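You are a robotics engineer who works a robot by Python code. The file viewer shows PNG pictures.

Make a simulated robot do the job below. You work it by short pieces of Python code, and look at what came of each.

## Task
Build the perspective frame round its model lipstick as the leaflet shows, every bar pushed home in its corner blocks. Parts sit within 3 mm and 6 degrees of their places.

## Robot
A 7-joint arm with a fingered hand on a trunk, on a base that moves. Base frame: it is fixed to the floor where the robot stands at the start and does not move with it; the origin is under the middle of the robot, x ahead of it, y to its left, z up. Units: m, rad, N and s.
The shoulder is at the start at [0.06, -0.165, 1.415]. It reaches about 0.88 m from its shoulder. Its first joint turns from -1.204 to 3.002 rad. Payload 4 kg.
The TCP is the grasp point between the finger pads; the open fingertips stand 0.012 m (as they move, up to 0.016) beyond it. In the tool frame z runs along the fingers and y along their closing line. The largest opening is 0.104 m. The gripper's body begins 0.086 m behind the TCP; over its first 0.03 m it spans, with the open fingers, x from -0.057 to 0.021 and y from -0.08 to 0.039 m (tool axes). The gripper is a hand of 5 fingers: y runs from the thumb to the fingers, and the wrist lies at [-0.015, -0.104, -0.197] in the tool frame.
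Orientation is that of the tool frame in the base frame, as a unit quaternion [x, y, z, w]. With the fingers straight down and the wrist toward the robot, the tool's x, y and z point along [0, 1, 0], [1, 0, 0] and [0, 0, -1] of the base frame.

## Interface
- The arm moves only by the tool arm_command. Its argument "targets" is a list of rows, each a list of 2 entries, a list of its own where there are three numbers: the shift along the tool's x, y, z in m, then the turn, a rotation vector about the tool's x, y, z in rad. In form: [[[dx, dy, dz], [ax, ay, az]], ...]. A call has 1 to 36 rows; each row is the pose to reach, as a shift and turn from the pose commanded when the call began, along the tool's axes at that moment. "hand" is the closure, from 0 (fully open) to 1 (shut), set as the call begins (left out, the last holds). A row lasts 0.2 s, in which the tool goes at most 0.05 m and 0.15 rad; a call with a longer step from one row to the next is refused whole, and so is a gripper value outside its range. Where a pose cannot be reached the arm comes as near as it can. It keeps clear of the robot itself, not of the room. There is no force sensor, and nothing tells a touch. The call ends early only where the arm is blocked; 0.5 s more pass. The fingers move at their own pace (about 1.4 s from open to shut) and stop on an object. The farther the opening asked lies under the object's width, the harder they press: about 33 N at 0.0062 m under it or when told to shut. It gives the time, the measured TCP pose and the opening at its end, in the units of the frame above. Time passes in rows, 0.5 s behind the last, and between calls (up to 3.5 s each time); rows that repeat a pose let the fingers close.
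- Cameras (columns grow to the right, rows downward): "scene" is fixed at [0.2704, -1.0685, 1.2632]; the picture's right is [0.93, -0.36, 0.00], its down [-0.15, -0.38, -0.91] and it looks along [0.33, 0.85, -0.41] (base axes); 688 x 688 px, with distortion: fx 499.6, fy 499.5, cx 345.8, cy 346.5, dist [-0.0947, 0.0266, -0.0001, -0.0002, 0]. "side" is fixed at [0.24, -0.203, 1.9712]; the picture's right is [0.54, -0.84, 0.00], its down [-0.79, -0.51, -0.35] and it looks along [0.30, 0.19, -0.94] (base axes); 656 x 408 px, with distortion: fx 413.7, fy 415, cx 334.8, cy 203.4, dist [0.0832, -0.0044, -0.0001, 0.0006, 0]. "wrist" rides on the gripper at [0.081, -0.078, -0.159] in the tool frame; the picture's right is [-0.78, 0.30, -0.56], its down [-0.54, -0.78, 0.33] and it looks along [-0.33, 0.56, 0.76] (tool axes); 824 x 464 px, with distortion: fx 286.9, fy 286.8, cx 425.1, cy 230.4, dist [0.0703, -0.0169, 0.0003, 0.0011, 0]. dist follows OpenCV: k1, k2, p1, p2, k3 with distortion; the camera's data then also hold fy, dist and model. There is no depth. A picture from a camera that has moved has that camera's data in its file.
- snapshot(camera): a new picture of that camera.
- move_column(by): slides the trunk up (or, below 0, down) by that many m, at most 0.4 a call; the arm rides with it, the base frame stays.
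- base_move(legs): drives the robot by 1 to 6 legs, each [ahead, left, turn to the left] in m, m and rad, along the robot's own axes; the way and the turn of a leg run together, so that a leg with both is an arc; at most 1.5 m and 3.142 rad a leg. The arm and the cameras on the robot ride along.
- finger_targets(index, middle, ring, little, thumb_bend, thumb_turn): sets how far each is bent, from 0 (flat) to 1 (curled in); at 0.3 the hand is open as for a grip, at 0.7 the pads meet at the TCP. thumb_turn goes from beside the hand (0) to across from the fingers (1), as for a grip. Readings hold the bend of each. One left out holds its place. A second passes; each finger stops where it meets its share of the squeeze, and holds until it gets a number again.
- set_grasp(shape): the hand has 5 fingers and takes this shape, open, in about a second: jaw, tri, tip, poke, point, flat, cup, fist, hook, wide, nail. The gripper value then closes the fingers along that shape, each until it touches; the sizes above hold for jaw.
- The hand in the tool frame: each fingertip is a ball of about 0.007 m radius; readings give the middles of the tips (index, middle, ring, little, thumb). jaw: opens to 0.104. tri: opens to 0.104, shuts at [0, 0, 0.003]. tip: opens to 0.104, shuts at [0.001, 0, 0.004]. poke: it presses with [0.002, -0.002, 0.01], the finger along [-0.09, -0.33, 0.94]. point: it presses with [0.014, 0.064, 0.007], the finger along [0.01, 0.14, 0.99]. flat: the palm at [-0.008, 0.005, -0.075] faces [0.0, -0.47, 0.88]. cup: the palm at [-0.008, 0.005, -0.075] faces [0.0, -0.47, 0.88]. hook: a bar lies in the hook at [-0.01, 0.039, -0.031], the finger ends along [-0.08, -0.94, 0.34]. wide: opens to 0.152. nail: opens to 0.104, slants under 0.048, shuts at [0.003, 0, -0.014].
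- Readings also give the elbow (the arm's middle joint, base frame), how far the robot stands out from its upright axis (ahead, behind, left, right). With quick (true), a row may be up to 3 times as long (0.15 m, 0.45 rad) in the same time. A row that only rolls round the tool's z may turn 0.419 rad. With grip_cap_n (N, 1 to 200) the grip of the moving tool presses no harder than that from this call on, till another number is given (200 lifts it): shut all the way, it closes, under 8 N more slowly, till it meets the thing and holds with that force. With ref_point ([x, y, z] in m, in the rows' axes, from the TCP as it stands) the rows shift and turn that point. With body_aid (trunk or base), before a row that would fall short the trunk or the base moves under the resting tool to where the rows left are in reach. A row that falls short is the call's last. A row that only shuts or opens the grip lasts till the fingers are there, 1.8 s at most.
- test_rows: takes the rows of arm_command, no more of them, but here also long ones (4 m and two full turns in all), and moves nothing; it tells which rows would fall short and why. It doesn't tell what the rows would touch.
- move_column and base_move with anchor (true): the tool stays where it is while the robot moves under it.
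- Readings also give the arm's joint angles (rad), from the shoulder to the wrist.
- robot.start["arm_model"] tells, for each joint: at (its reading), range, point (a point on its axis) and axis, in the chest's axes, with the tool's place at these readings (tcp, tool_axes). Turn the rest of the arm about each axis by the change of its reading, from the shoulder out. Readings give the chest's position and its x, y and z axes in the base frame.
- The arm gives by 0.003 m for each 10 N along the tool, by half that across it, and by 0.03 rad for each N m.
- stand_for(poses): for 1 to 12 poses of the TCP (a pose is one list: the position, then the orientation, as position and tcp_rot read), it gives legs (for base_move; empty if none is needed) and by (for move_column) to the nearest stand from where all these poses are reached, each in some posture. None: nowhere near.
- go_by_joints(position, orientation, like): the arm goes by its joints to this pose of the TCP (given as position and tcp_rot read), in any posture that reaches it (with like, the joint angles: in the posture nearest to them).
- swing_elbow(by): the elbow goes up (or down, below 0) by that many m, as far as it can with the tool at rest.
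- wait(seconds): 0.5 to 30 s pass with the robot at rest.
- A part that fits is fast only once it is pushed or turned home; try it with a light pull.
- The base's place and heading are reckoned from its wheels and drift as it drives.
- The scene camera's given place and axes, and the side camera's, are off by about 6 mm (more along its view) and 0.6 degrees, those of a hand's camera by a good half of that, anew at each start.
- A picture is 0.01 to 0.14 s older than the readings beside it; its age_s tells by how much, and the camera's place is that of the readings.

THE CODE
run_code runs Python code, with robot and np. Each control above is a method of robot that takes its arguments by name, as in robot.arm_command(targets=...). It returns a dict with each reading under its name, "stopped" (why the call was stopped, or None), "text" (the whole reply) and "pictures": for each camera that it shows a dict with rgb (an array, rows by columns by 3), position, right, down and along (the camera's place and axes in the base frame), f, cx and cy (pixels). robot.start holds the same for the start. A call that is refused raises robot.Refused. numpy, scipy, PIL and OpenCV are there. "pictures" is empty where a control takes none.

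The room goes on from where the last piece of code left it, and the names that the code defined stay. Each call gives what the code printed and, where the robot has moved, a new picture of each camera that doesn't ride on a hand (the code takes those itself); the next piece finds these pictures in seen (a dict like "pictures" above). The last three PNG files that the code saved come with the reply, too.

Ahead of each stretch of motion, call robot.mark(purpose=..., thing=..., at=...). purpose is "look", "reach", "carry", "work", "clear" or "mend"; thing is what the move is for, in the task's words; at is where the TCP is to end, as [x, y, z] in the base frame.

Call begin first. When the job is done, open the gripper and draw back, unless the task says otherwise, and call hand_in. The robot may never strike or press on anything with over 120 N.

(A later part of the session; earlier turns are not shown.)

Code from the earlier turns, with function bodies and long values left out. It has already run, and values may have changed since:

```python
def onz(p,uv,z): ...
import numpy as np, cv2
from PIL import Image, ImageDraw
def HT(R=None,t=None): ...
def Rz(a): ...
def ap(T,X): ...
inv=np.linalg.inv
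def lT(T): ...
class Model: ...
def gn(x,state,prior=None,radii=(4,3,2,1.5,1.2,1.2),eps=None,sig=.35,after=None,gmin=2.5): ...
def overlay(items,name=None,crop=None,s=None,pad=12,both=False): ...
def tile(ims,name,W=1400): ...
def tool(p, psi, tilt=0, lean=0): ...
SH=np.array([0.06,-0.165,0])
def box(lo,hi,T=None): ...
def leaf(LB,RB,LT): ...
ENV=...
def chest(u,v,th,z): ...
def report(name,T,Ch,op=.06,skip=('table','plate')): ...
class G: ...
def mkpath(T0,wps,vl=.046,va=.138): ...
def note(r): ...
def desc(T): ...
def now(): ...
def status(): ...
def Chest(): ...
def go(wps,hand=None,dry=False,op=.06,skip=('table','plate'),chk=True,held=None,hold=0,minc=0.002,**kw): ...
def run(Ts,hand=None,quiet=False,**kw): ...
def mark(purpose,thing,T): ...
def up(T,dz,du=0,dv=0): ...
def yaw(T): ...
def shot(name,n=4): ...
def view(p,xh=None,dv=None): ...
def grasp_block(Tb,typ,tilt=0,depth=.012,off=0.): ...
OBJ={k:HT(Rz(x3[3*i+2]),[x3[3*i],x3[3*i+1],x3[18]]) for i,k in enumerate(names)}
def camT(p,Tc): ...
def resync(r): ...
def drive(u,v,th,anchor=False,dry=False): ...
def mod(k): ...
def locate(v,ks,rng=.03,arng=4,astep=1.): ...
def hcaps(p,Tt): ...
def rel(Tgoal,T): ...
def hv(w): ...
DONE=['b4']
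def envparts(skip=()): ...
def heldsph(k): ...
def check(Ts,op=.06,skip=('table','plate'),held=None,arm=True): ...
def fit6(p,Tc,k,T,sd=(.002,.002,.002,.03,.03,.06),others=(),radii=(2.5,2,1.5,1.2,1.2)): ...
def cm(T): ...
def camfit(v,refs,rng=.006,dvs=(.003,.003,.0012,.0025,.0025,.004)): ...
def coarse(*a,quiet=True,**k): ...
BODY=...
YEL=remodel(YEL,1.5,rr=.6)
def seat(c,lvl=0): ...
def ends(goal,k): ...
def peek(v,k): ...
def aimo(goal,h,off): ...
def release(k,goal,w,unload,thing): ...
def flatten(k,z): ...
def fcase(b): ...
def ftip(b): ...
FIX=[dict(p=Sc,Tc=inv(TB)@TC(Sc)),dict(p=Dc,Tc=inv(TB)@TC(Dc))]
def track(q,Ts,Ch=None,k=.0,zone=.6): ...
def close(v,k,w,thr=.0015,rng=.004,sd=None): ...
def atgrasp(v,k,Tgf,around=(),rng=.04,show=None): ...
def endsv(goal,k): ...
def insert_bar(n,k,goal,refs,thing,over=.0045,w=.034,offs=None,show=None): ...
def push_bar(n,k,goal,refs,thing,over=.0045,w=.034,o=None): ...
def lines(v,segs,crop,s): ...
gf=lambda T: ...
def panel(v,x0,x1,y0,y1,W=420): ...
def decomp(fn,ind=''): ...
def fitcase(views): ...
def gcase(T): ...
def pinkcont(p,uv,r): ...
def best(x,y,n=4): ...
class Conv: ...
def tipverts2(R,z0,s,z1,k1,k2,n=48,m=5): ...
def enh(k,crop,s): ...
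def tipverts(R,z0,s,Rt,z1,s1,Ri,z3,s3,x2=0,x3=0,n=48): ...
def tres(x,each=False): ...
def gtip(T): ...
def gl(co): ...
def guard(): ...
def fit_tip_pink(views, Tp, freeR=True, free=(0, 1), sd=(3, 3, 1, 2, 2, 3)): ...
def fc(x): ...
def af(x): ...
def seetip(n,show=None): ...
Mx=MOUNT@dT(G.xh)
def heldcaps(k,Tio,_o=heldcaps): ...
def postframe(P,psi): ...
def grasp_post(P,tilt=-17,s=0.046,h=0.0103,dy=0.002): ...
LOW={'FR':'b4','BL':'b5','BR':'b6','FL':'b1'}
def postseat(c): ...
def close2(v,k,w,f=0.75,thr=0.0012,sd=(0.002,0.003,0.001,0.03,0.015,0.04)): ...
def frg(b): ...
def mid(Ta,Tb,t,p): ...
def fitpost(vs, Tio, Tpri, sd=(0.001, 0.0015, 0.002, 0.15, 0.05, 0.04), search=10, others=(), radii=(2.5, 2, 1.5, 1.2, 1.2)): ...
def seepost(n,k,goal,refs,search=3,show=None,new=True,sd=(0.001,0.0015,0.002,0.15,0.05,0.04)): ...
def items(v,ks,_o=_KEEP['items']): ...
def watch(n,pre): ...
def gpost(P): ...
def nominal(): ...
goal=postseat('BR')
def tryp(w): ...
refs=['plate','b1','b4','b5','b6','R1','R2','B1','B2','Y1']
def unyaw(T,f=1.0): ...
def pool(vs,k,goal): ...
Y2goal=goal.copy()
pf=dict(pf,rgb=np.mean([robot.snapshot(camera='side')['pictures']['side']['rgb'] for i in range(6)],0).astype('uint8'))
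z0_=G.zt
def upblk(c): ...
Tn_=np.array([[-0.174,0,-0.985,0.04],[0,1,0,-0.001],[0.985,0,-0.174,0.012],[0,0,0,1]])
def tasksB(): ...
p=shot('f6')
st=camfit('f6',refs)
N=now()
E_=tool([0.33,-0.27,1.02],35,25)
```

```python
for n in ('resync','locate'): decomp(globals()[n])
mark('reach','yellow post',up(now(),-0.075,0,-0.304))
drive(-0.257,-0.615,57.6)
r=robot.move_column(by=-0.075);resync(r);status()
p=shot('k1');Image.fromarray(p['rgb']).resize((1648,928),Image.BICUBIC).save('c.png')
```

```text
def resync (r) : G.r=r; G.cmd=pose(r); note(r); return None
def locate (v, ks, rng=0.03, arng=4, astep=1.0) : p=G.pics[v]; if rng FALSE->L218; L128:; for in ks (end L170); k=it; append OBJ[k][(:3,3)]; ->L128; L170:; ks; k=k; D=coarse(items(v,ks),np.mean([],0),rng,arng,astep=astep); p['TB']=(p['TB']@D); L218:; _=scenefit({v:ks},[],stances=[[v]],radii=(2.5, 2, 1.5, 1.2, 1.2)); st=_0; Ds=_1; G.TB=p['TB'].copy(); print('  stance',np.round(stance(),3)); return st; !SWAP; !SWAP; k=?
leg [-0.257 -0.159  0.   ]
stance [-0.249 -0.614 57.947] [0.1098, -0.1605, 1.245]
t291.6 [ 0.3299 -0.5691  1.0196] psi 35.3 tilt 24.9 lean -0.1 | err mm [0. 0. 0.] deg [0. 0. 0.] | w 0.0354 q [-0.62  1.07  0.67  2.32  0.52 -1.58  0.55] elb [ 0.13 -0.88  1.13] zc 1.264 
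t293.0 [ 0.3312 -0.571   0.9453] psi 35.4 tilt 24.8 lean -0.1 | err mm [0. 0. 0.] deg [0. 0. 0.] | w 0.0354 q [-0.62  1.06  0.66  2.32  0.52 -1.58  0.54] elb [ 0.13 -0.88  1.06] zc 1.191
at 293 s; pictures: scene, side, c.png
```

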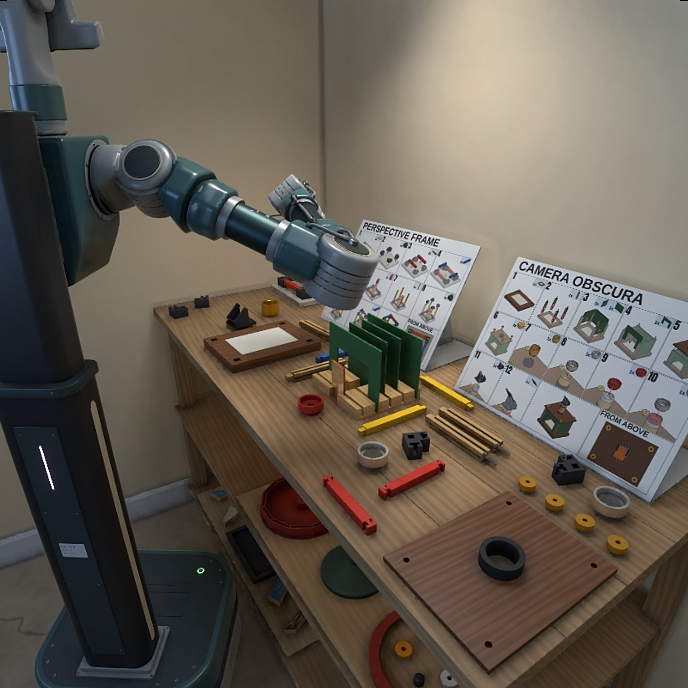

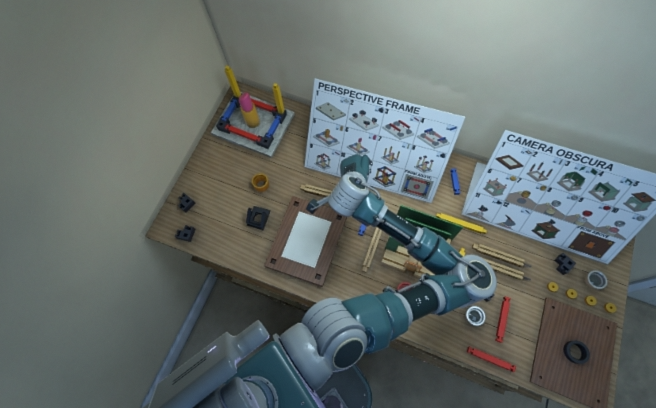

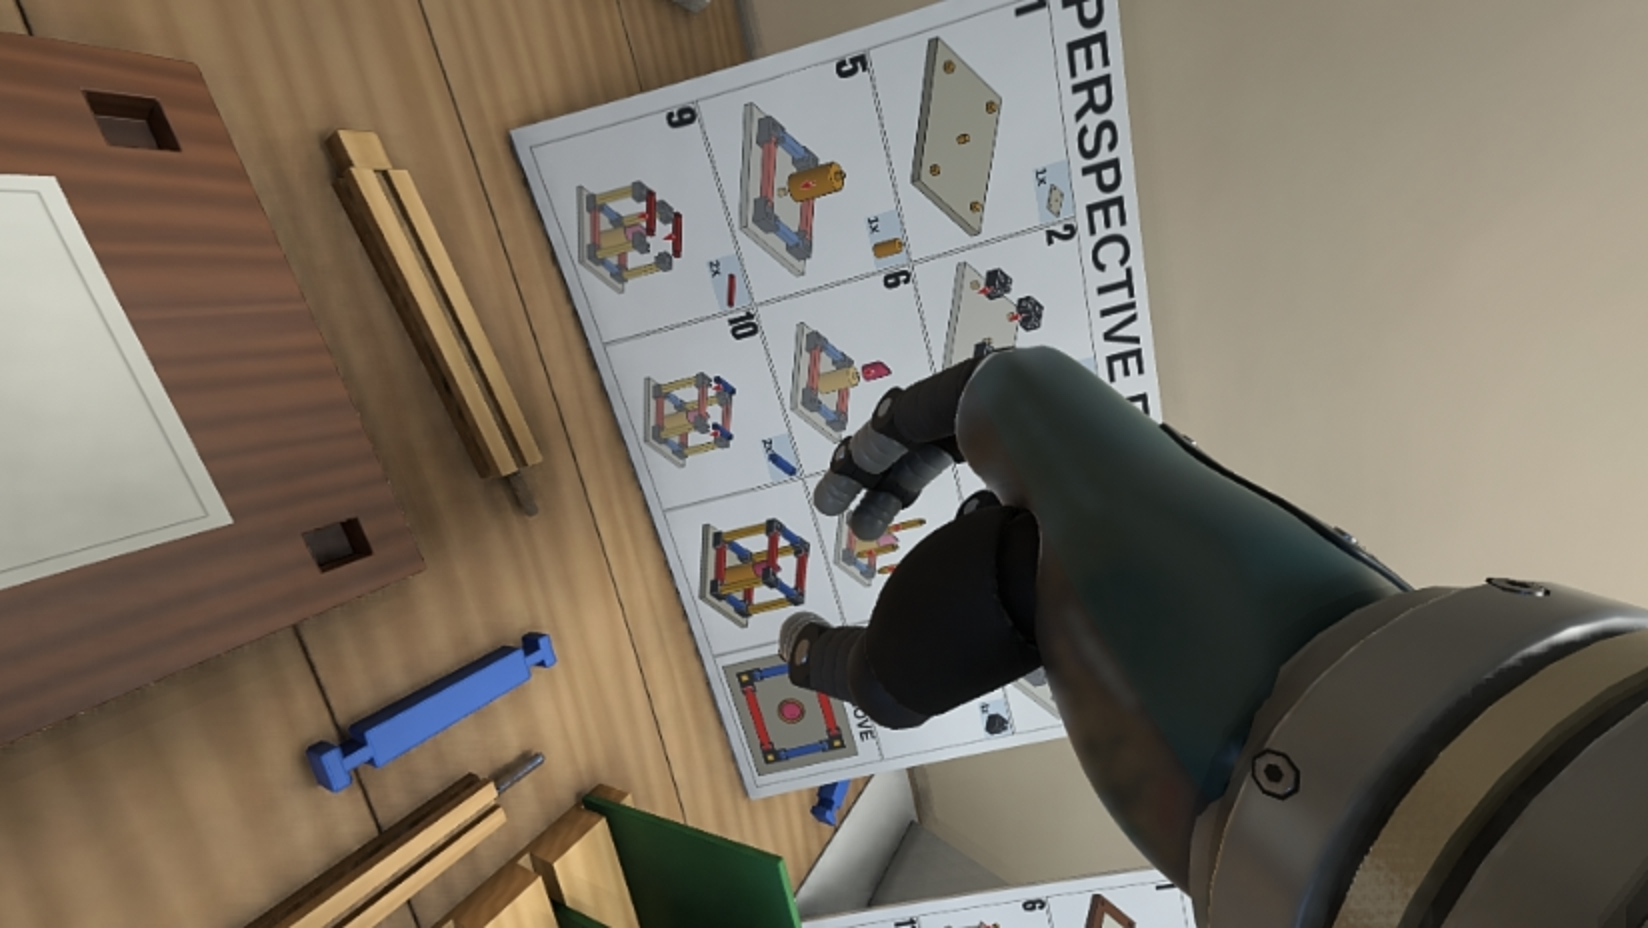

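```python
st=locate('k1',['B3'],rng=0.02,arng=2,astep=0.5)
overlay(items('k1',['B3','B4']),'a.png',s=3,both=True)
tile([panel('k1',.27,.49,.40,.68,600),panel('k1',.73,.99,.70,.99,640),panel('k1',.5,.75,.67,.99,620),panel('k1',.02,.27,.67,.99,620)],'b.png')
```

```text
{'n': 280, 'N': 319, 'inl': 269, 'med': 0.112}
   ('s', 0) [-0.0004  0.     -0.1924] 
   k1 [ 0.2 -0.   0.5 -0.2 -0.2  0.1]
  stance [-0.252 -0.615 58.187]
at 293 s; pictures: a.png, b.png
```

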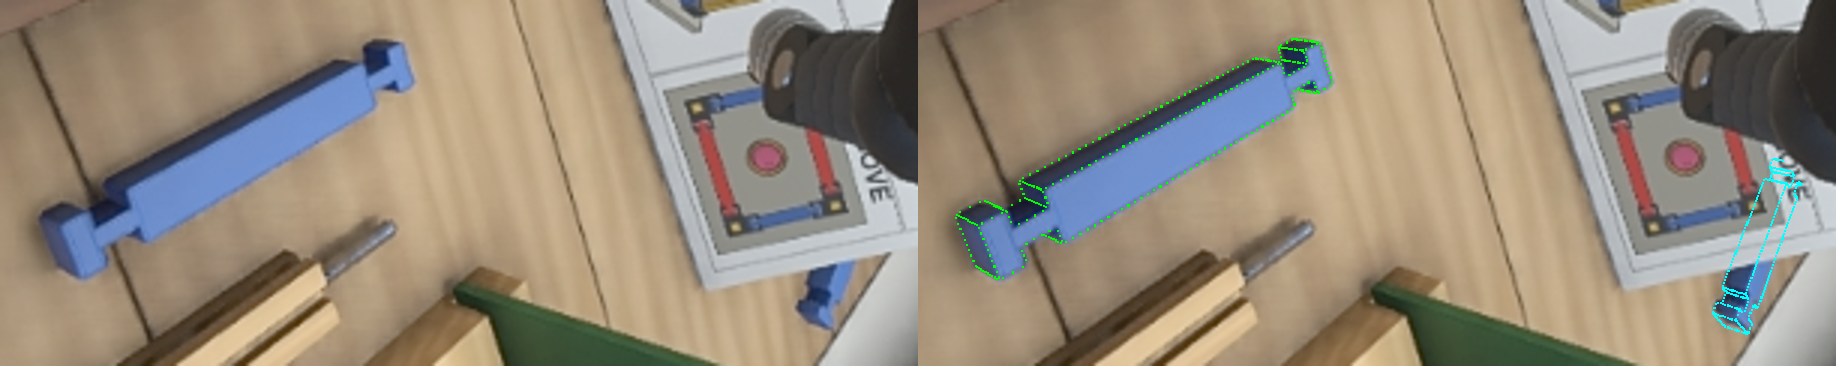

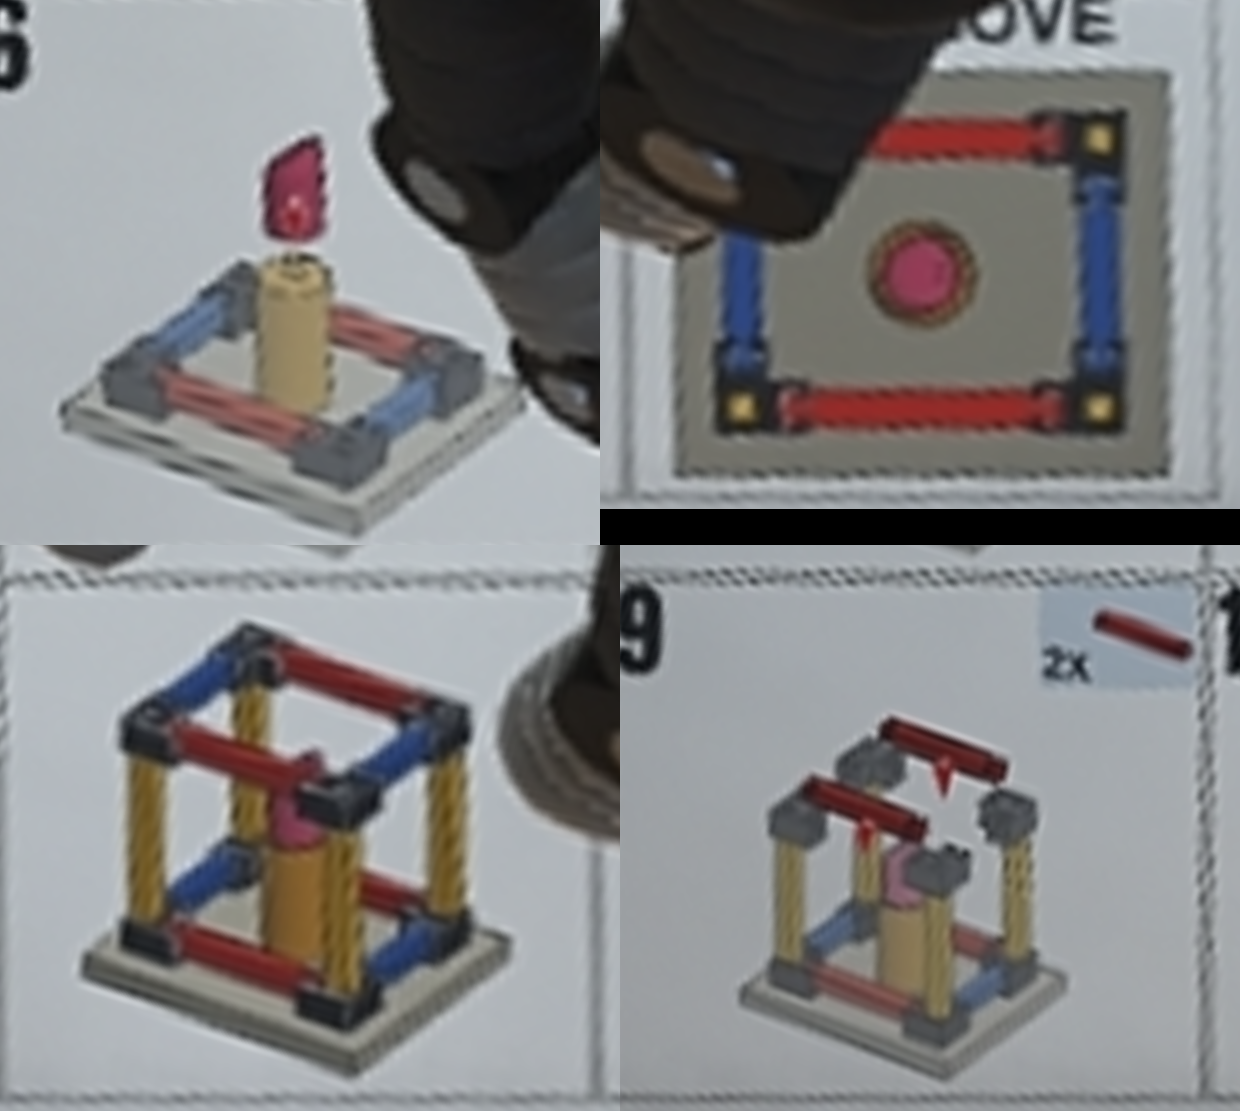

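```python
OBJ['Y4']=postframe(OBJ['Y4'],0);envparts(skip=('tip','case'))
Hv=up(gpost(OBJ['Y4']),0.06,-0.003);G.off0=np.array([-0.001,-0.001,-0.0015])
wps=[(tool([0.355,-0.90,0.945],5,-5),0.05,1),(cm(Hv),0,0.7)]
mark('reach','yellow post',Hv)
go(wps,hand=hv(0.030),op=0.034,hold=1)
p=shot('h15');Image.fromarray(p['rgb']).resize((1648,928),Image.BICUBIC).save('c.png')
```

```text
rows 14 hand [('leaf2', 0.026), ('green', 0.034), ('o_Y4', 0.049)] arm [('green', 0.1)] marg 0.19 D 0.30..0.506 q2max 1.00 q6max -1.24 qend [-0.7  0.5  1.5  1.5  1.  -1.2 -0.2]
t296.9 [ 0.3783 -0.9248  0.8364] psi 0.6 tilt -9.9 lean 0.0 | err mm [ 1.2 -1.   2. ] deg [-0.11  0.04  0.2 ] | w 0.0287 q [-0.68  0.48  1.47  1.52  1.03 -1.22 -0.16] elb [-0.03 -0.9   0.96] zc 1.189
at 297 s; pictures: scene, side, c.png
```

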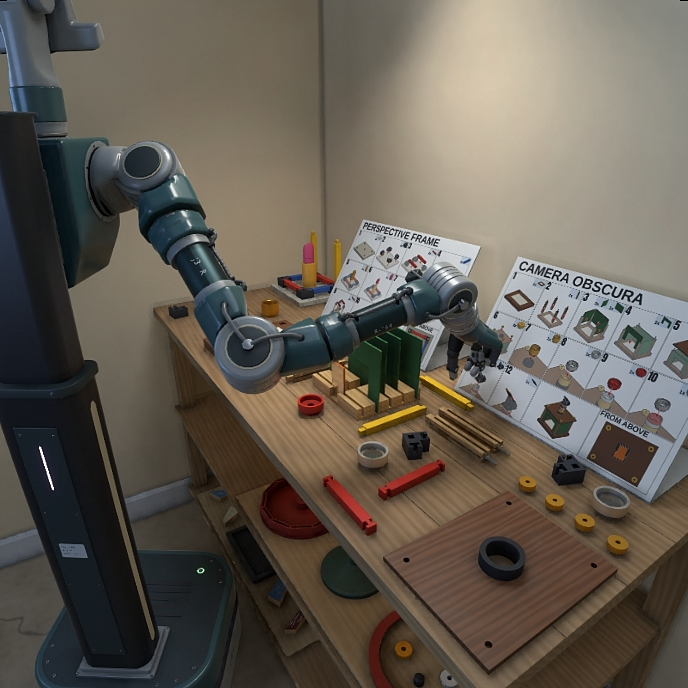

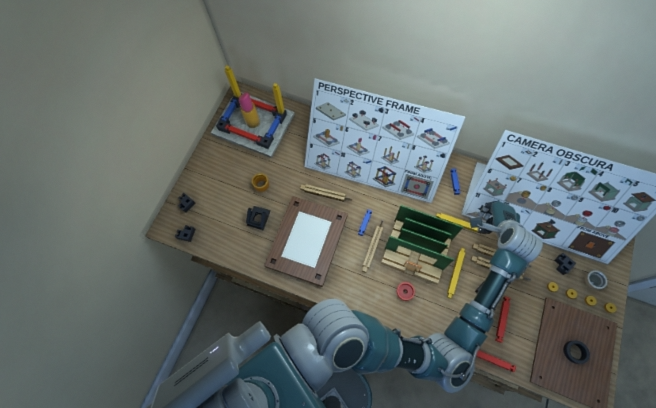

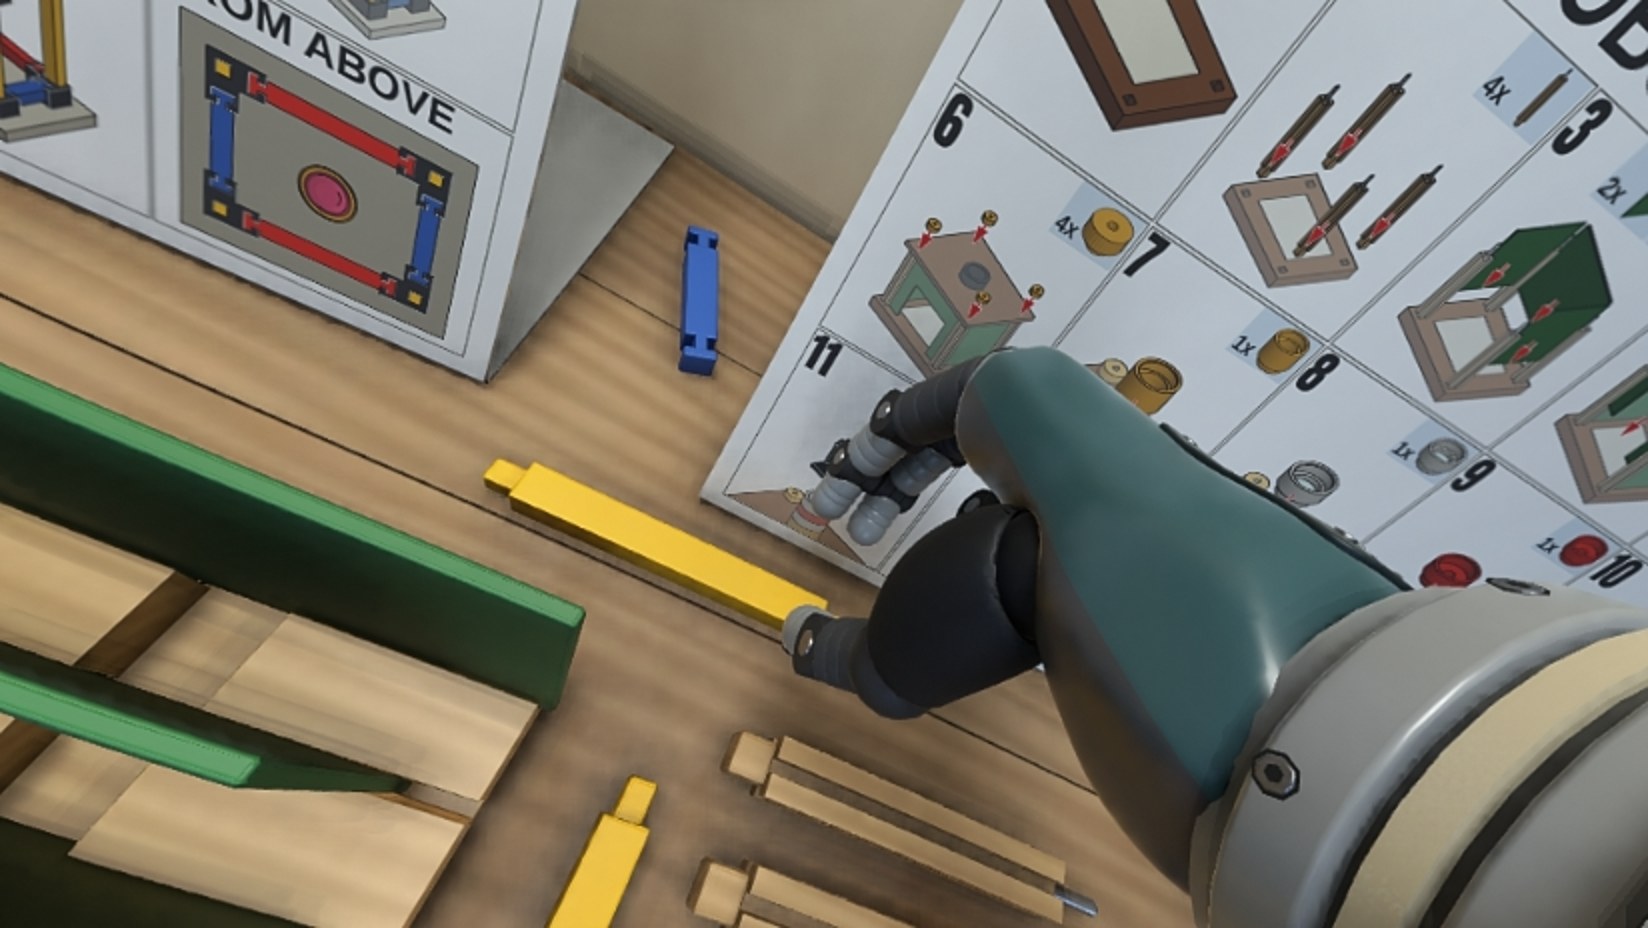

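```python
p=G.pics['h15'];Tt,Tc=view(p)
def fitflat(p,Tc,k,rng=0.012,arng=6,caps=None):
    it=[dict(p=p,Tc=Tc,m=mod(k),T=OBJ[k],caps=hcaps(p,Tc@inv(Mx)),mask=BODY)]
    T=coarse(it,OBJ[k][:3,3],rng,arng,0.001,1.0)@OBJ[k];c_=HT(None,T[:3,3])
    f=lambda x:[dict(it[0],T=HT(None,[x[0],x[1],x[3]])@c_@HT(Rz(x[2]))@inv(c_)@T)]
    x,info=gn(np.zeros(4),f,prior=lambda x:x/[.003,.003,3,.0015],radii=(2,1.5,1.2,1.2))
    Tn=f(x)[0]['T'];print('  ',k,*rel(OBJ[k],Tn),info['inl'],info['N']);return Tn,f(x)
its=[];new={}
for k in ('Y4','Y3','B4'):
    new[k],i_=fitflat(p,Tc,k);its+=i_
overlay(its,'a.png',s=3)
pc_=camT(p,Tc)
print('leaf2 foot',[np.round(onz(pc_,np.array(u)/2-.25,G.zt+0.001),4) for u in ((701,497),(880,588))])
print('leaf1 foot RB',np.round(onz(pc_,np.array((487,381))/2-.25,G.zt+0.001),4),'base back corner',np.round(onz(pc_,np.array((673,149))/2-.25,G.zt+0.002),4))
print('wall foot',[np.round(onz(pc_,np.array(u)/2-.25,G.zt),4) for u in ((690,152),(830,240))])
print('wpost ends',[np.round(onz(pc_,np.array(u)/2-.25,G.zt+0.018),4) for u in ((785,738),(1066,862))])
```

```text
Y4 [4.42 2.96 0.47] [0.   0.   0.16] 283 292
   Y3 [4.13 3.84 0.53] [-0.   -0.    0.07] 100 129
   B4 [4.46 2.73 0.46] [ 0.    0.   -0.26] 251 296
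leaf2 foot [array([ 0.4131, -0.8753,  0.7608]), array([ 0.4133, -0.9713,  0.7608])]
leaf1 foot RB [ 0.4167 -0.7767  0.7608] base back corner [ 0.6041 -0.7647  0.7618]
wall foot [array([ 0.6128, -0.7717,  0.7598]), array([ 0.6157, -0.8683,  0.7598])]
wpost ends [array([ 0.3342, -0.9454,  0.7778]), array([ 0.3358, -1.0765,  0.7778])]
at 297 s; pictures: a.png
```

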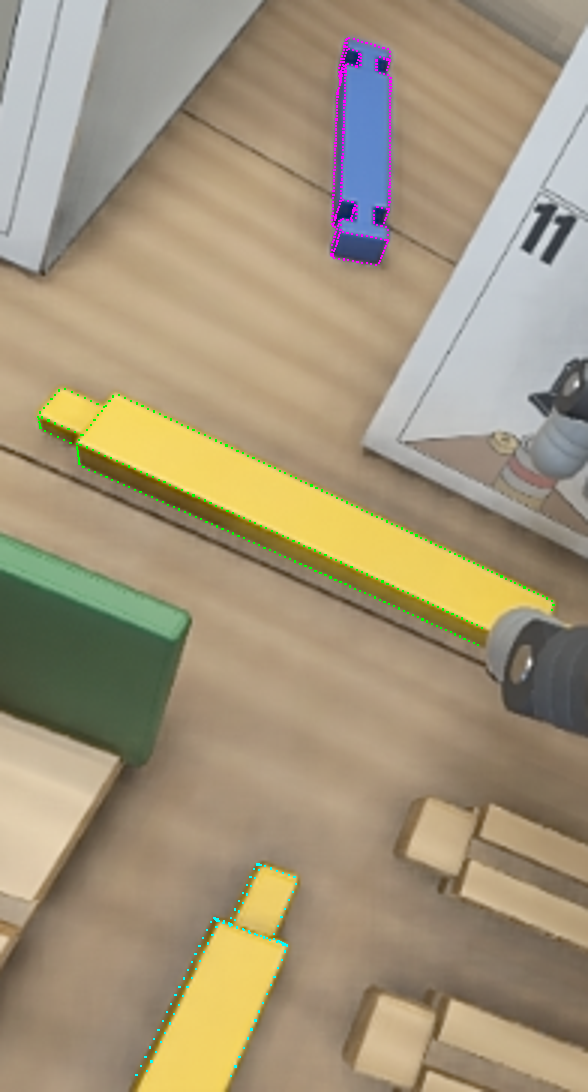

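```python
st=locate('h15',['Y4','Y3','B4'],rng=0.01,arng=1,astep=0.5)
Tt,Tc=view(p);print(rel(now(),Tt))
for k in ('Y4','B4'):
    Tn,_=fitflat(p,Tc,k,0.004,2);Tn[2,3]=OBJ[k][2,3];OBJ[k]=Tn
pc_=camT(p,Tc);print('leaf2 foot',[np.round(onz(pc_,np.array(u)/2-.25,G.zt+0.001),4) for u in ((701,497),(880,588))])
ENV['leaf2']=leaf(np.array([0.4095,-0.878,0.761]),np.array([0.4105,-1.297,0.761]),np.array([0.56,-0.874,1.022]))
def gpost4(P):
    pt=P[:3,3]+0.042*P[:3,2];pt[2]=G.zt+0.0092
    return tool(pt,np.degrees(np.arctan2(P[1,1],P[0,1])),-9,-3)@HT(None,[0,0.0,-0.0037])
envparts(skip=('tip','case','Y4'));G.Tg=gpost4(OBJ['Y4']);G.off0=np.array([0.0,-0.001,-0.0005])
report('g',G.Tg,Chest(),0.025);report('g',G.Tg,Chest(),0.011)
mark('reach','yellow post',G.Tg)
go([(cm(G.Tg),0,0.4)],hand=hv(0.025),op=0.025,hold=1,minc=-0.001)
ok=atgrasp('g15','Y4',gpost4,around=['B4','Y4','Y3'],rng=0.01,show='b.png');print(ok)
print('tips z above table',np.round((ap(G.Tt,np.array(G.r['fingertips']))[:,2]-G.zt)*1000,1))
```

```text
{'n': 689, 'N': 717, 'inl': 598, 'med': 0.187}
   ('s', 0) [ 0.     -0.0002 -0.0154] 
   h15 [-0.1 -0.   0.4  1.1  2.5  0.2]
  stance [-0.259 -0.622 58.439]
(array([1.21, 0.5 , 1.85]), array([-0.23, -0.04,  0.19]))
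   Y4 [ 0.11 -0.58  0.48] [0.   0.   0.41] 283 292
   B4 [-0.08 -0.25  0.45] [ 0.    0.   -0.01] 251 296
leaf2 foot [array([ 0.4088, -0.8787,  0.7608]), array([ 0.4094, -0.9747,  0.7608])]
g D0.524 [('leaf2', -0.0), ('wpost1', 0.01)]  | q6+1 sw -120..120 best 10 [-0.2  0.4  1.7  1.4 -2.5  1.4  2.6] c0.03 | q6-1 sw -120..120 best 0 [-0.3  0.4  1.6  1.4  0.8 -1.3 -0.5] c0.04
g D0.524 [('leaf2', 0.004), ('wpost1', 0.017)]  | q6+1 sw -120..120 best 10 [-0.2  0.4  1.7  1.4 -2.5  1.4  2.6] c0.03 | q6-1 sw -120..120 best 0 [-0.3  0.4  1.6  1.4  0.8 -1.3 -0.5] c0.04
  rows 5 hand [('leaf2', -0.0), ('wpost1', 0.011), ('green', 0.035)] arm [('green', 0.065)] marg 0.49 D 0.51..0.523 q2max 0.46 q6max -1.06 qend [-0.6  0.4  1.4  1.4  1.  -1.1 -0.3]
t298.3 [ 0.3775 -0.9249  0.7754] psi 0.5 tilt -8.8 lean -3.1 | err mm [ 0.1 -0.5  2.2] deg [-0.22 -0.19  0.09] | w 0.0227 q [-0.6   0.42  1.39  1.45  0.99 -1.06 -0.26] elb [-0.05 -0.88  0.94] zc 1.189 
  moved [ 0.02 -8.3   0.  ] [0.   0.   0.01] 129/261 tool-cmd [0.14 0.86 2.05] to go (tool) [-10.4  -0.4   1. ] [0.2 0.2 0.2]
False
tips z above table [14.2 11.2 65.7 70.3 11.8]
at 298 s; pictures: scene, side, b.png
```

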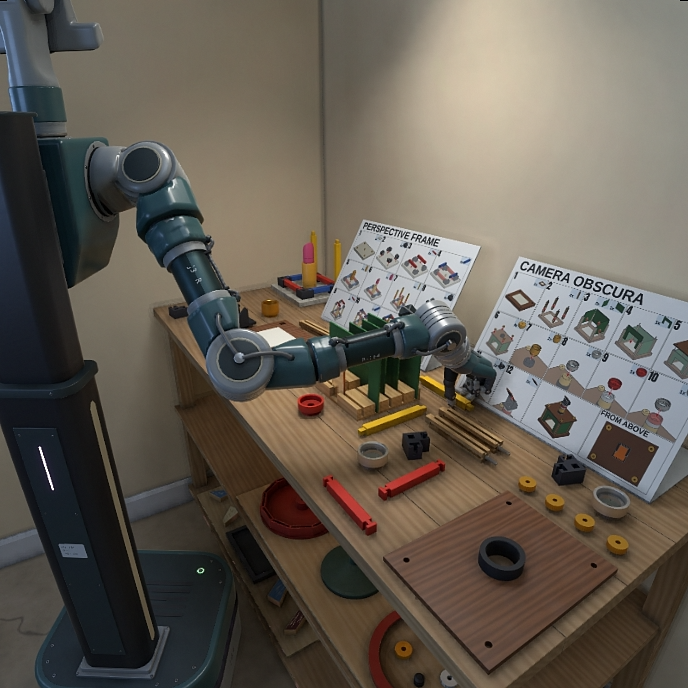

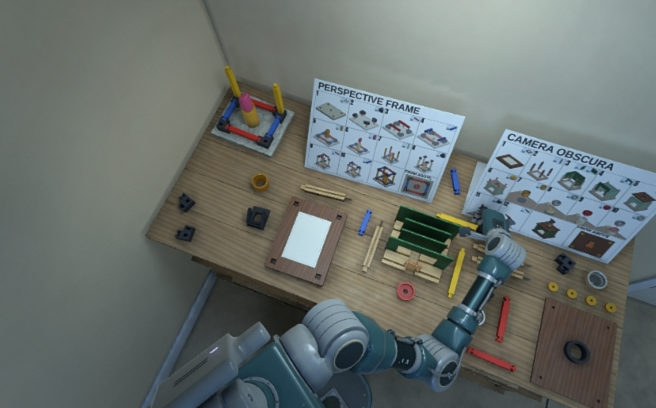

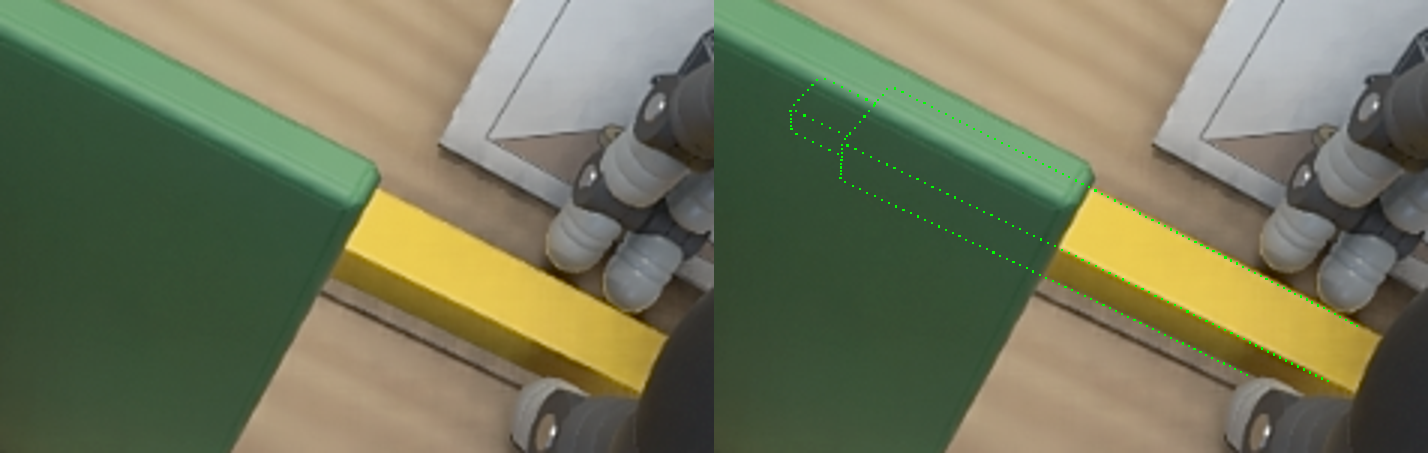

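```python
OBJ['Y4']=up(OBJ['Y4'],0,0,0.0083);G.Tg=gpost4(OBJ['Y4'])
N=now();run([up(N,-0.0027,-0.0003),up(N,-0.0027,-0.0003)],quiet=True);status()
def atpost(v,k,gf,refs=()):
    p=shot(v);Tt,Tc=view(p)
    gp=Model({'a':1},lambda b:([(b.o,b.a,b.o,b.a,b.o,b.a)],[]));gp.boxes=np.array([[[0.212,-0.874,0.76],[0.325,-0.688,0.894]]])
    it=[dict(p=p,Tc=Tc,m=YEL,T=OBJ[k],caps=hcaps(p,Tt),mask=BODY,others=[(gp,np.eye(4))] if k=='Y4' else ())]
    c_=HT(None,OBJ[k][:3,3]);f=lambda x:[dict(it[0],T=HT(None,[x[0],x[1],x[3]])@c_@HT(Rz(x[2]))@inv(c_)@OBJ[k])]
    x,info=gn(np.zeros(4),f,prior=lambda x:x/[.002,.001,2,.0007],radii=(3,2,1.5,1.2,1.2));T=f(x)[0]['T']
    G.Tt=OBJ[k]@inv(T)@Tt;d=lT(inv(G.Tt)@gf(OBJ[k]));G.Tg=gf(OBJ[k])
    print(x,info['inl'],info['N'],'to go',np.round(d[:3]*1000,1),np.round(np.degrees(d[3:]),1),'tips',np.round((ap(G.Tt,np.array(G.r['fingertips']))[:,2]-G.zt)*1000,1));return f(x)
it=atpost('g16','Y4',gpost4);overlay(it,'a.png',s=4,pad=50,both=True)
```

```text
t299.1 [ 0.3771 -0.9233  0.7738] psi 0.5 tilt -8.8 lean -3.3 | err mm [0.1 1.1 3.3] deg [-0.25 -0.35  0.15] | w 0.0233 q [-0.6   0.41  1.39  1.44  0.99 -1.05 -0.27] elb [-0.05 -0.88  0.94] zc 1.189 
[-0.0005 -0.     -0.0604  0.0002] 96 96 to go [-3.3  0.2  0.4] [0.4 0.2 0.1] tips [12.6  9.4 64.  68.5 10.1]
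at 299 s; pictures: scene, side, a.png
```

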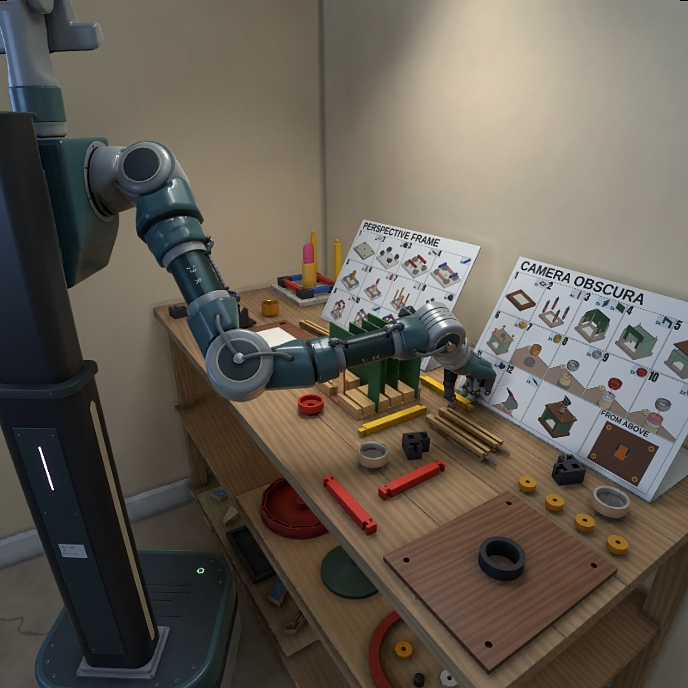

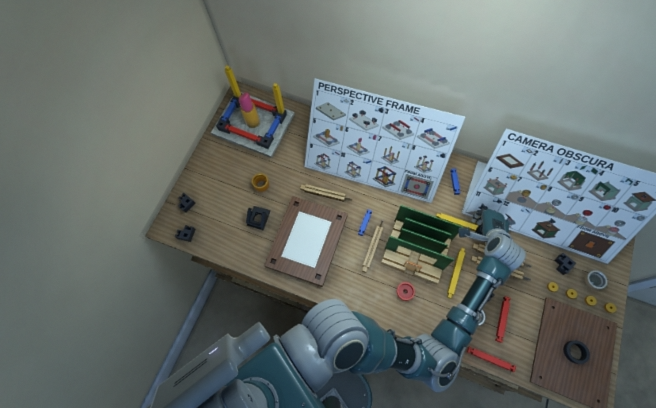

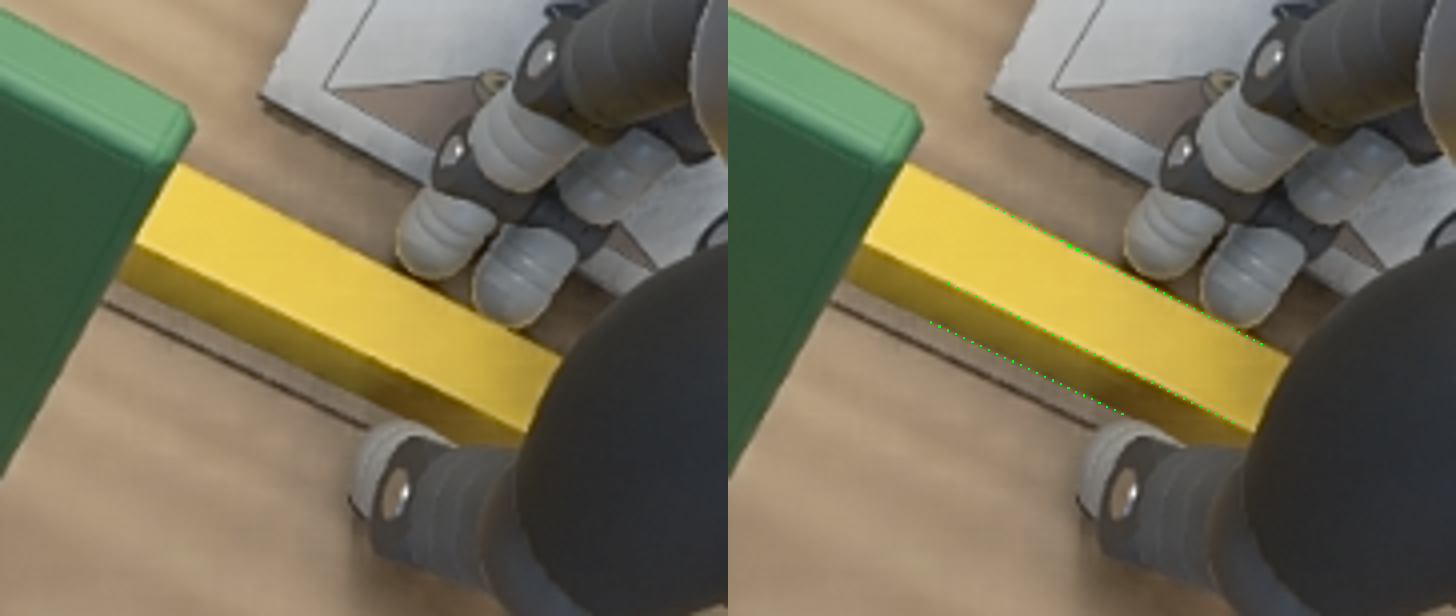

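```python
run([now()],hand=hv(0.0062),quiet=True);status()
G.Tpri=inv(G.Tt)@OBJ['Y4'];G.Tio=G.Tpri.copy()
gp=Model({'a':1},lambda b:([(b.o,b.a,b.o,b.a,b.o,b.a)],[]));gp.boxes=np.array([[[0.212,-0.874,0.76],[0.325,-0.688,0.894]]])
shot('g16c');G.Tio,it=fitpost('g16c',G.Tio,G.Tpri,sd=(0.001,0.003,0.001,0.15,0.02,0.08),search=10,others=[(gp,inv(G.Tt))])
print(np.round(G.px[:3]*1000,1),np.round(np.degrees(G.px[3:]),1),G.ih['inl'],G.ih['N']);print(np.round(ap(inv(G.Tio),np.array(G.r['fingertips']))*1000,1)[[0,1,4]])
tz=ap(inv(G.Tio),np.array(G.r['fingertips']))[[0,1,4],0]
if abs(tz).max()<0.0062:
    note(robot.finger_targets(little=1.0));status()
    shot('g16d');G.Tio,it=fitpost('g16d',G.Tio,G.Tpri,sd=(0.001,0.003,0.001,0.15,0.02,0.08),search=12,others=[(gp,inv(G.Tt))])
    print(np.round(G.px[:3]*1000,1),np.round(np.degrees(G.px[3:]),1),G.ih['inl'],G.ih['N']);print(np.round(ap(inv(G.Tio),np.array(G.r['fingertips']))*1000,1)[[0,1,4]])
overlay(it,'a.png',s=4,pad=50,both=True)
```

```text
t300.6 [ 0.3775 -0.9238  0.7735] psi 0.4 tilt -8.7 lean -3.1 | err mm [0.5 0.6 3. ] deg [-0.3  -0.09  0.01] | w 0.0107 q [-0.6   0.42  1.39  1.44  0.99 -1.05 -0.27] elb [-0.05 -0.88  0.94] zc 1.189 
[-0.6  0.8  0. ] [-1.7  0.3 -0.1] 83 83
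[[ -3.5  12.3  30.3]
 [ -1.7  12.3  48.9]
 [ -2.5 -14.3  39.1]]
t301.5 [ 0.3773 -0.9241  0.7735] psi 0.4 tilt -8.7 lean -3.1 | err mm [0.3 0.3 3. ] deg [-0.3  -0.09  0.01] | w 0.0115 q [-0.6   0.42  1.39  1.44  0.99 -1.05 -0.27] elb [-0.05 -0.88  0.94] zc 1.189 
[-0.7  0.6  0. ] [2.2 0.4 0.1] 77 77
[[ -4.1  11.3  30.9]
 [ -0.9  12.1  48.9]
 [ -2.2 -12.6  39.7]]
at 302 s; pictures: scene, side, a.png
```

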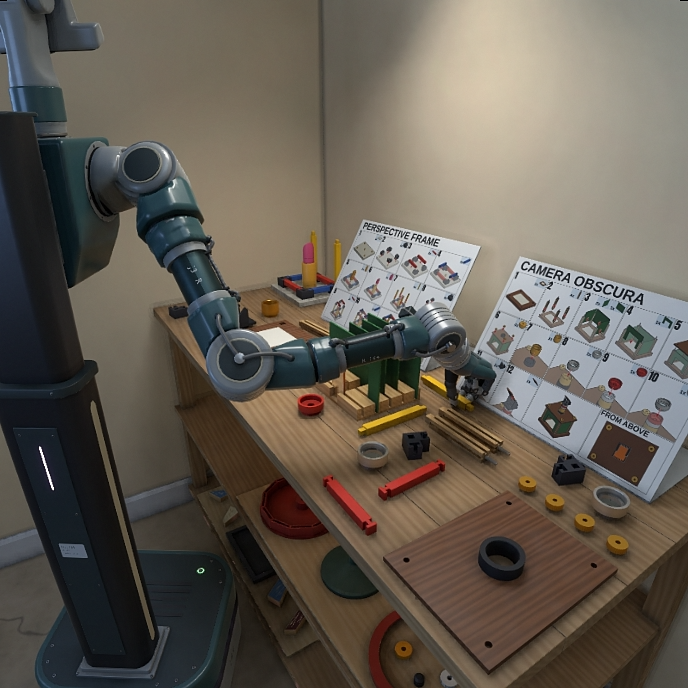

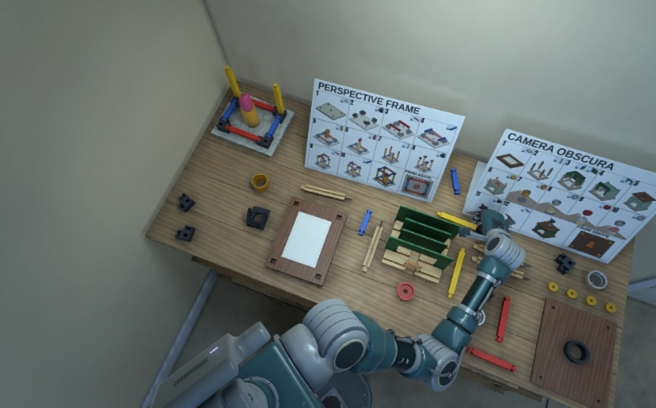

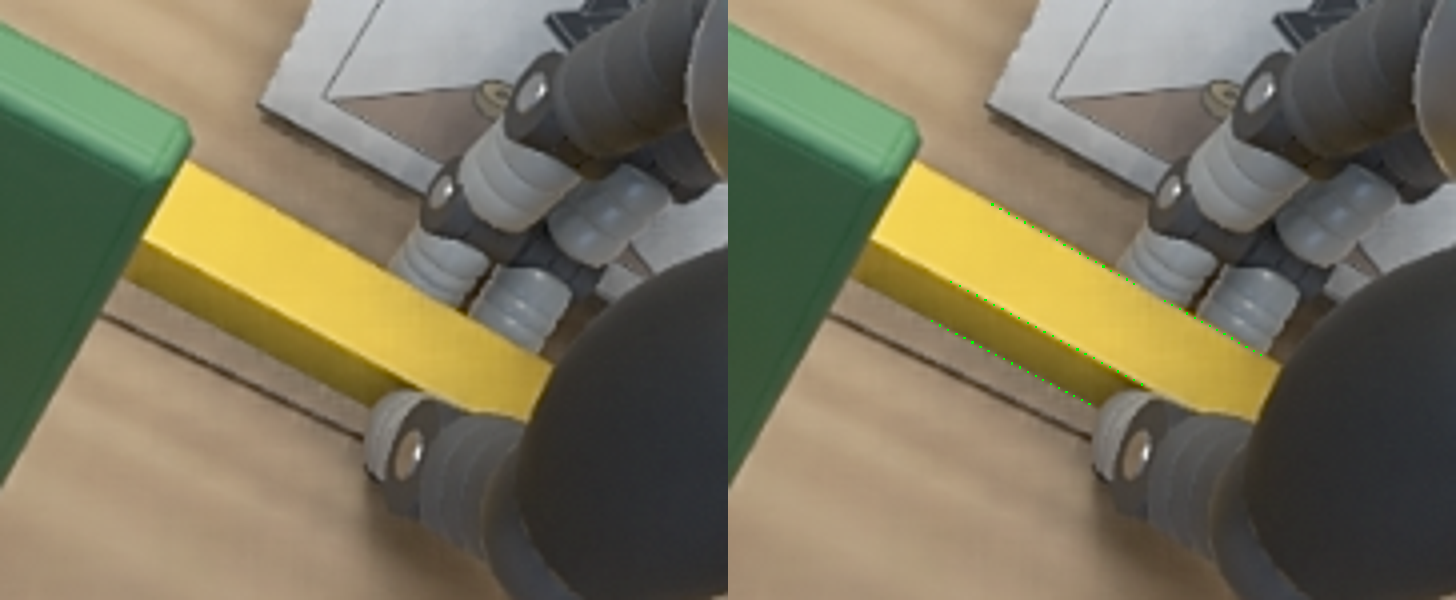

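```python
goal=postseat('FL');G.off0=np.array([-0.0005,-0.0015,-0.0005])
Tp=up(goal,0.021)@inv(G.Tio);N=now();print(desc(Tp))
wps=[(up(N,0.05,-0.004),0.02,0.6),(up(N,0.165,-0.012,0.02),0.04,1),(tool([0.34,-0.52,0.965],30,15),0.10,1),(tool([0.33,-0.20,0.965],78,66),0.06,1),(cm(up(Tp,0.016,-0.02,-0.012)),0.012,0.8),(cm(Tp),0,0.25)]
Ts=go(wps,dry=True,op=0.013,held=heldsph('Y4'))
for T,q in list(zip(Ts,track(G.q,Ts)))[::3]: print(desc(T),np.round(ap(T@G.Tio,[0,0,-0.076]),3),np.round(q,2))
```

```text
[ 0.4071 -0.0602  0.9279] psi 91.4 tilt 81.5 lean 1.8
  rows 29 hand [('o_b1', 0.009), ('o_b1y', 0.009), ('leaf2', 0.011)] arm [('green', 0.072)] marg -0.43 D 0.33..0.616 q2max 2.90 q6max -0.82 qend [-1.6  2.9  0.6  0.9  0.2 -0.8  0.9]
  test: every row is in reach
fingertips at the last pose, as now bent (base frame): [[0.637, 0.542, 0.919], [0.639, 0.543, 0.936], [0.583, 0.51, 0.961], [0.581, 0.507, 0.972], [0.644, 0.518, 0.927]]
[ 0.3759 -0.9244  0.7847] psi 0.4 tilt -9.0 lean -3.0 [ 0.38  -0.809  0.781] [-0.61  0.42  1.41  1.47  1.   -1.08 -0.25]
[ 0.3685 -0.9131  0.8855] psi 0.4 tilt -9.0 lean -3.0 [ 0.372 -0.798  0.881] [-0.7   0.46  1.53  1.68  1.01 -1.29 -0.07]
[ 0.3588 -0.8092  0.9428] psi 7.8 tilt -3.0 lean -3.4 [ 0.349 -0.695  0.927] [-0.71  0.53  1.43  2.    0.92 -1.43  0.15]
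[ 0.35   -0.6742  0.9532] psi 18.3 tilt 5.6 lean -2.7 [ 0.321 -0.567  0.92 ] [-0.66  0.73  1.11  2.2   0.74 -1.52  0.4 ]
[ 0.3418 -0.5391  0.9623] psi 29.7 tilt 15.3 lean -1.9 [ 0.296 -0.446  0.911] [-0.5   1.16  0.62  2.22  0.65 -1.56  0.71]
[ 0.3367 -0.4136  0.965 ] psi 45.7 tilt 31.7 lean -4.9 [ 0.284 -0.347  0.887] [-0.74  2.06  0.36  2.12  0.7  -1.24  1.28]
[ 0.3333 -0.3053  0.965 ] psi 62.5 tilt 49.5 lean -4.8 [ 0.289 -0.268  0.865] [-1.02  2.42  0.51  1.93  0.6  -1.26  1.23]
[ 0.3377 -0.1959  0.9624] psi 78.0 tilt 66.1 lean -0.8 [ 0.314 -0.185  0.85 ] [-1.23  2.63  0.62  1.65  0.45 -1.23  0.99]
[ 0.3759 -0.097   0.9486] psi 88.7 tilt 78.4 lean 1.1 [ 0.375 -0.095  0.833] [-1.44  2.79  0.62  1.21  0.25 -1.01  0.89]
[ 0.4011 -0.0626  0.9336] psi 91.4 tilt 81.5 lean 1.8 [ 0.406 -0.062  0.818] [-1.55  2.88  0.6   0.93  0.21 -0.86  0.9 ]
at 302 s; pictures: scene, side
```

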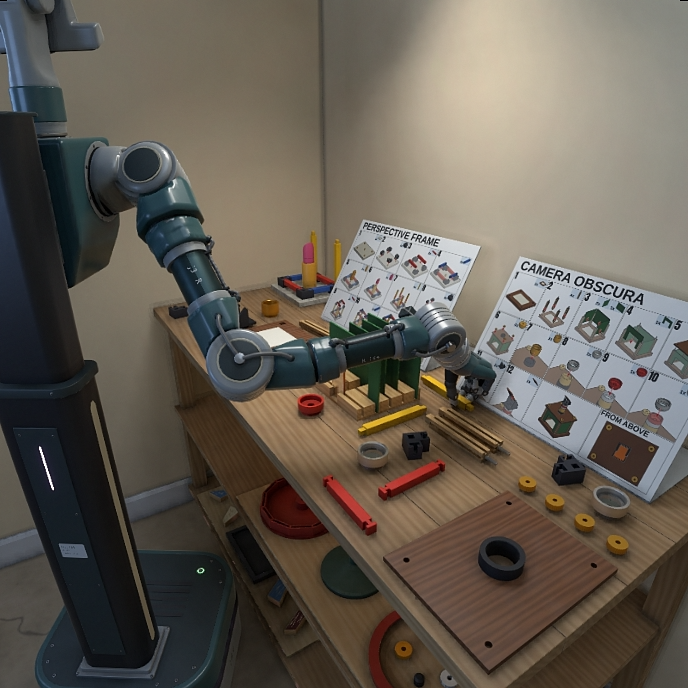

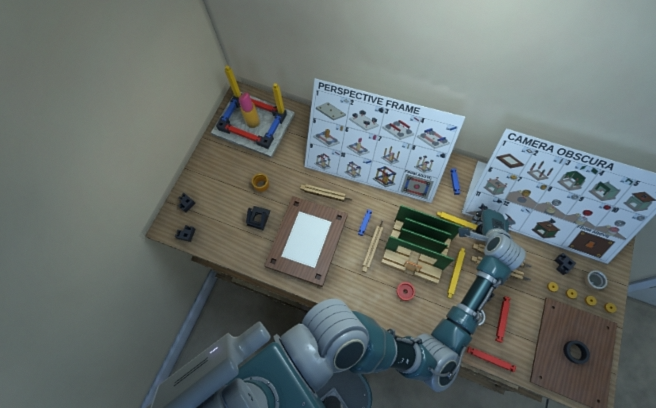

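```python
Ch=Chest();tail=[(cm(up(Tp,0.016,-0.02,-0.012)),0.012,0.8),(cm(Tp),0,0.25)]
head=[(up(N,0.05,-0.004),0.02,0.6),(up(N,0.155,-0.008,0.02),0.04,1)]
cands={}
for nm,mids in dict(a=[(tool([0.36,-0.66,0.92],25,0),0.08,1),(tool([0.33,-0.45,0.90],55,25),0.08,1),(tool([0.33,-0.20,0.955],82,70),0.06,1)],
 b=[(tool([0.37,-0.66,0.93],35,15),0.08,1),(tool([0.35,-0.45,0.925],70,50),0.08,1),(tool([0.33,-0.20,0.955],85,75),0.06,1)],
 c=[(tool([0.37,-0.66,0.915],5,-8),0.08,1),(tool([0.32,-0.45,0.87],20,0),0.08,1),(tool([0.30,-0.20,0.93],65,48),0.06,1)],
 d=[(tool([0.37,-0.66,0.94],20,25),0.08,1),(tool([0.37,-0.47,0.93],55,55),0.08,1),(tool([0.33,-0.20,0.955],85,77),0.06,1)]).items():
    cands[nm]=head+mids+tail;print(nm,end=' ');check(mkpath(now(),cands[nm]),0.013,held=heldsph('Y4'))
```

```text
a   rows 29 hand [('o_b1', 0.009), ('o_b1y', 0.009), ('leaf2', 0.011)] arm [('green', 0.034)] marg 0.34 D 0.34..0.616 q2max 1.11 q6max -0.71 qend [ 1.   0.3 -0.9  0.9 -0.6 -0.7  0. ]
b   rows 29 hand [('o_b1', 0.009), ('o_b1y', 0.009), ('leaf2', 0.011)] arm [('green', 0.032)] marg 0.28 D 0.32..0.616 q2max 1.19 q6max -0.68 qend [ 0.9  0.3 -0.8  0.9 -0.6 -0.7 -0. ]
c   rows 33 hand [('o_b1', 0.009), ('o_b1y', 0.009), ('leaf2', 0.011)] arm [('green', 0.031)] marg 0.35 D 0.35..0.616 q2max 0.85 q6max -0.74 qend [ 1.   0.4 -1.1  0.9 -0.5 -0.7  0.1]
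d   rows 29 hand [('o_b1', 0.009), ('o_b1y', 0.009), ('leaf2', 0.011)] arm [('green', 0.035)] marg 0.31 D 0.33..0.616 q2max 1.45 q6max -0.71 qend [ 1.   0.3 -0.9  0.9 -0.6 -0.7  0. ]
at 302 s; pictures: none, as the robot has not moved
```

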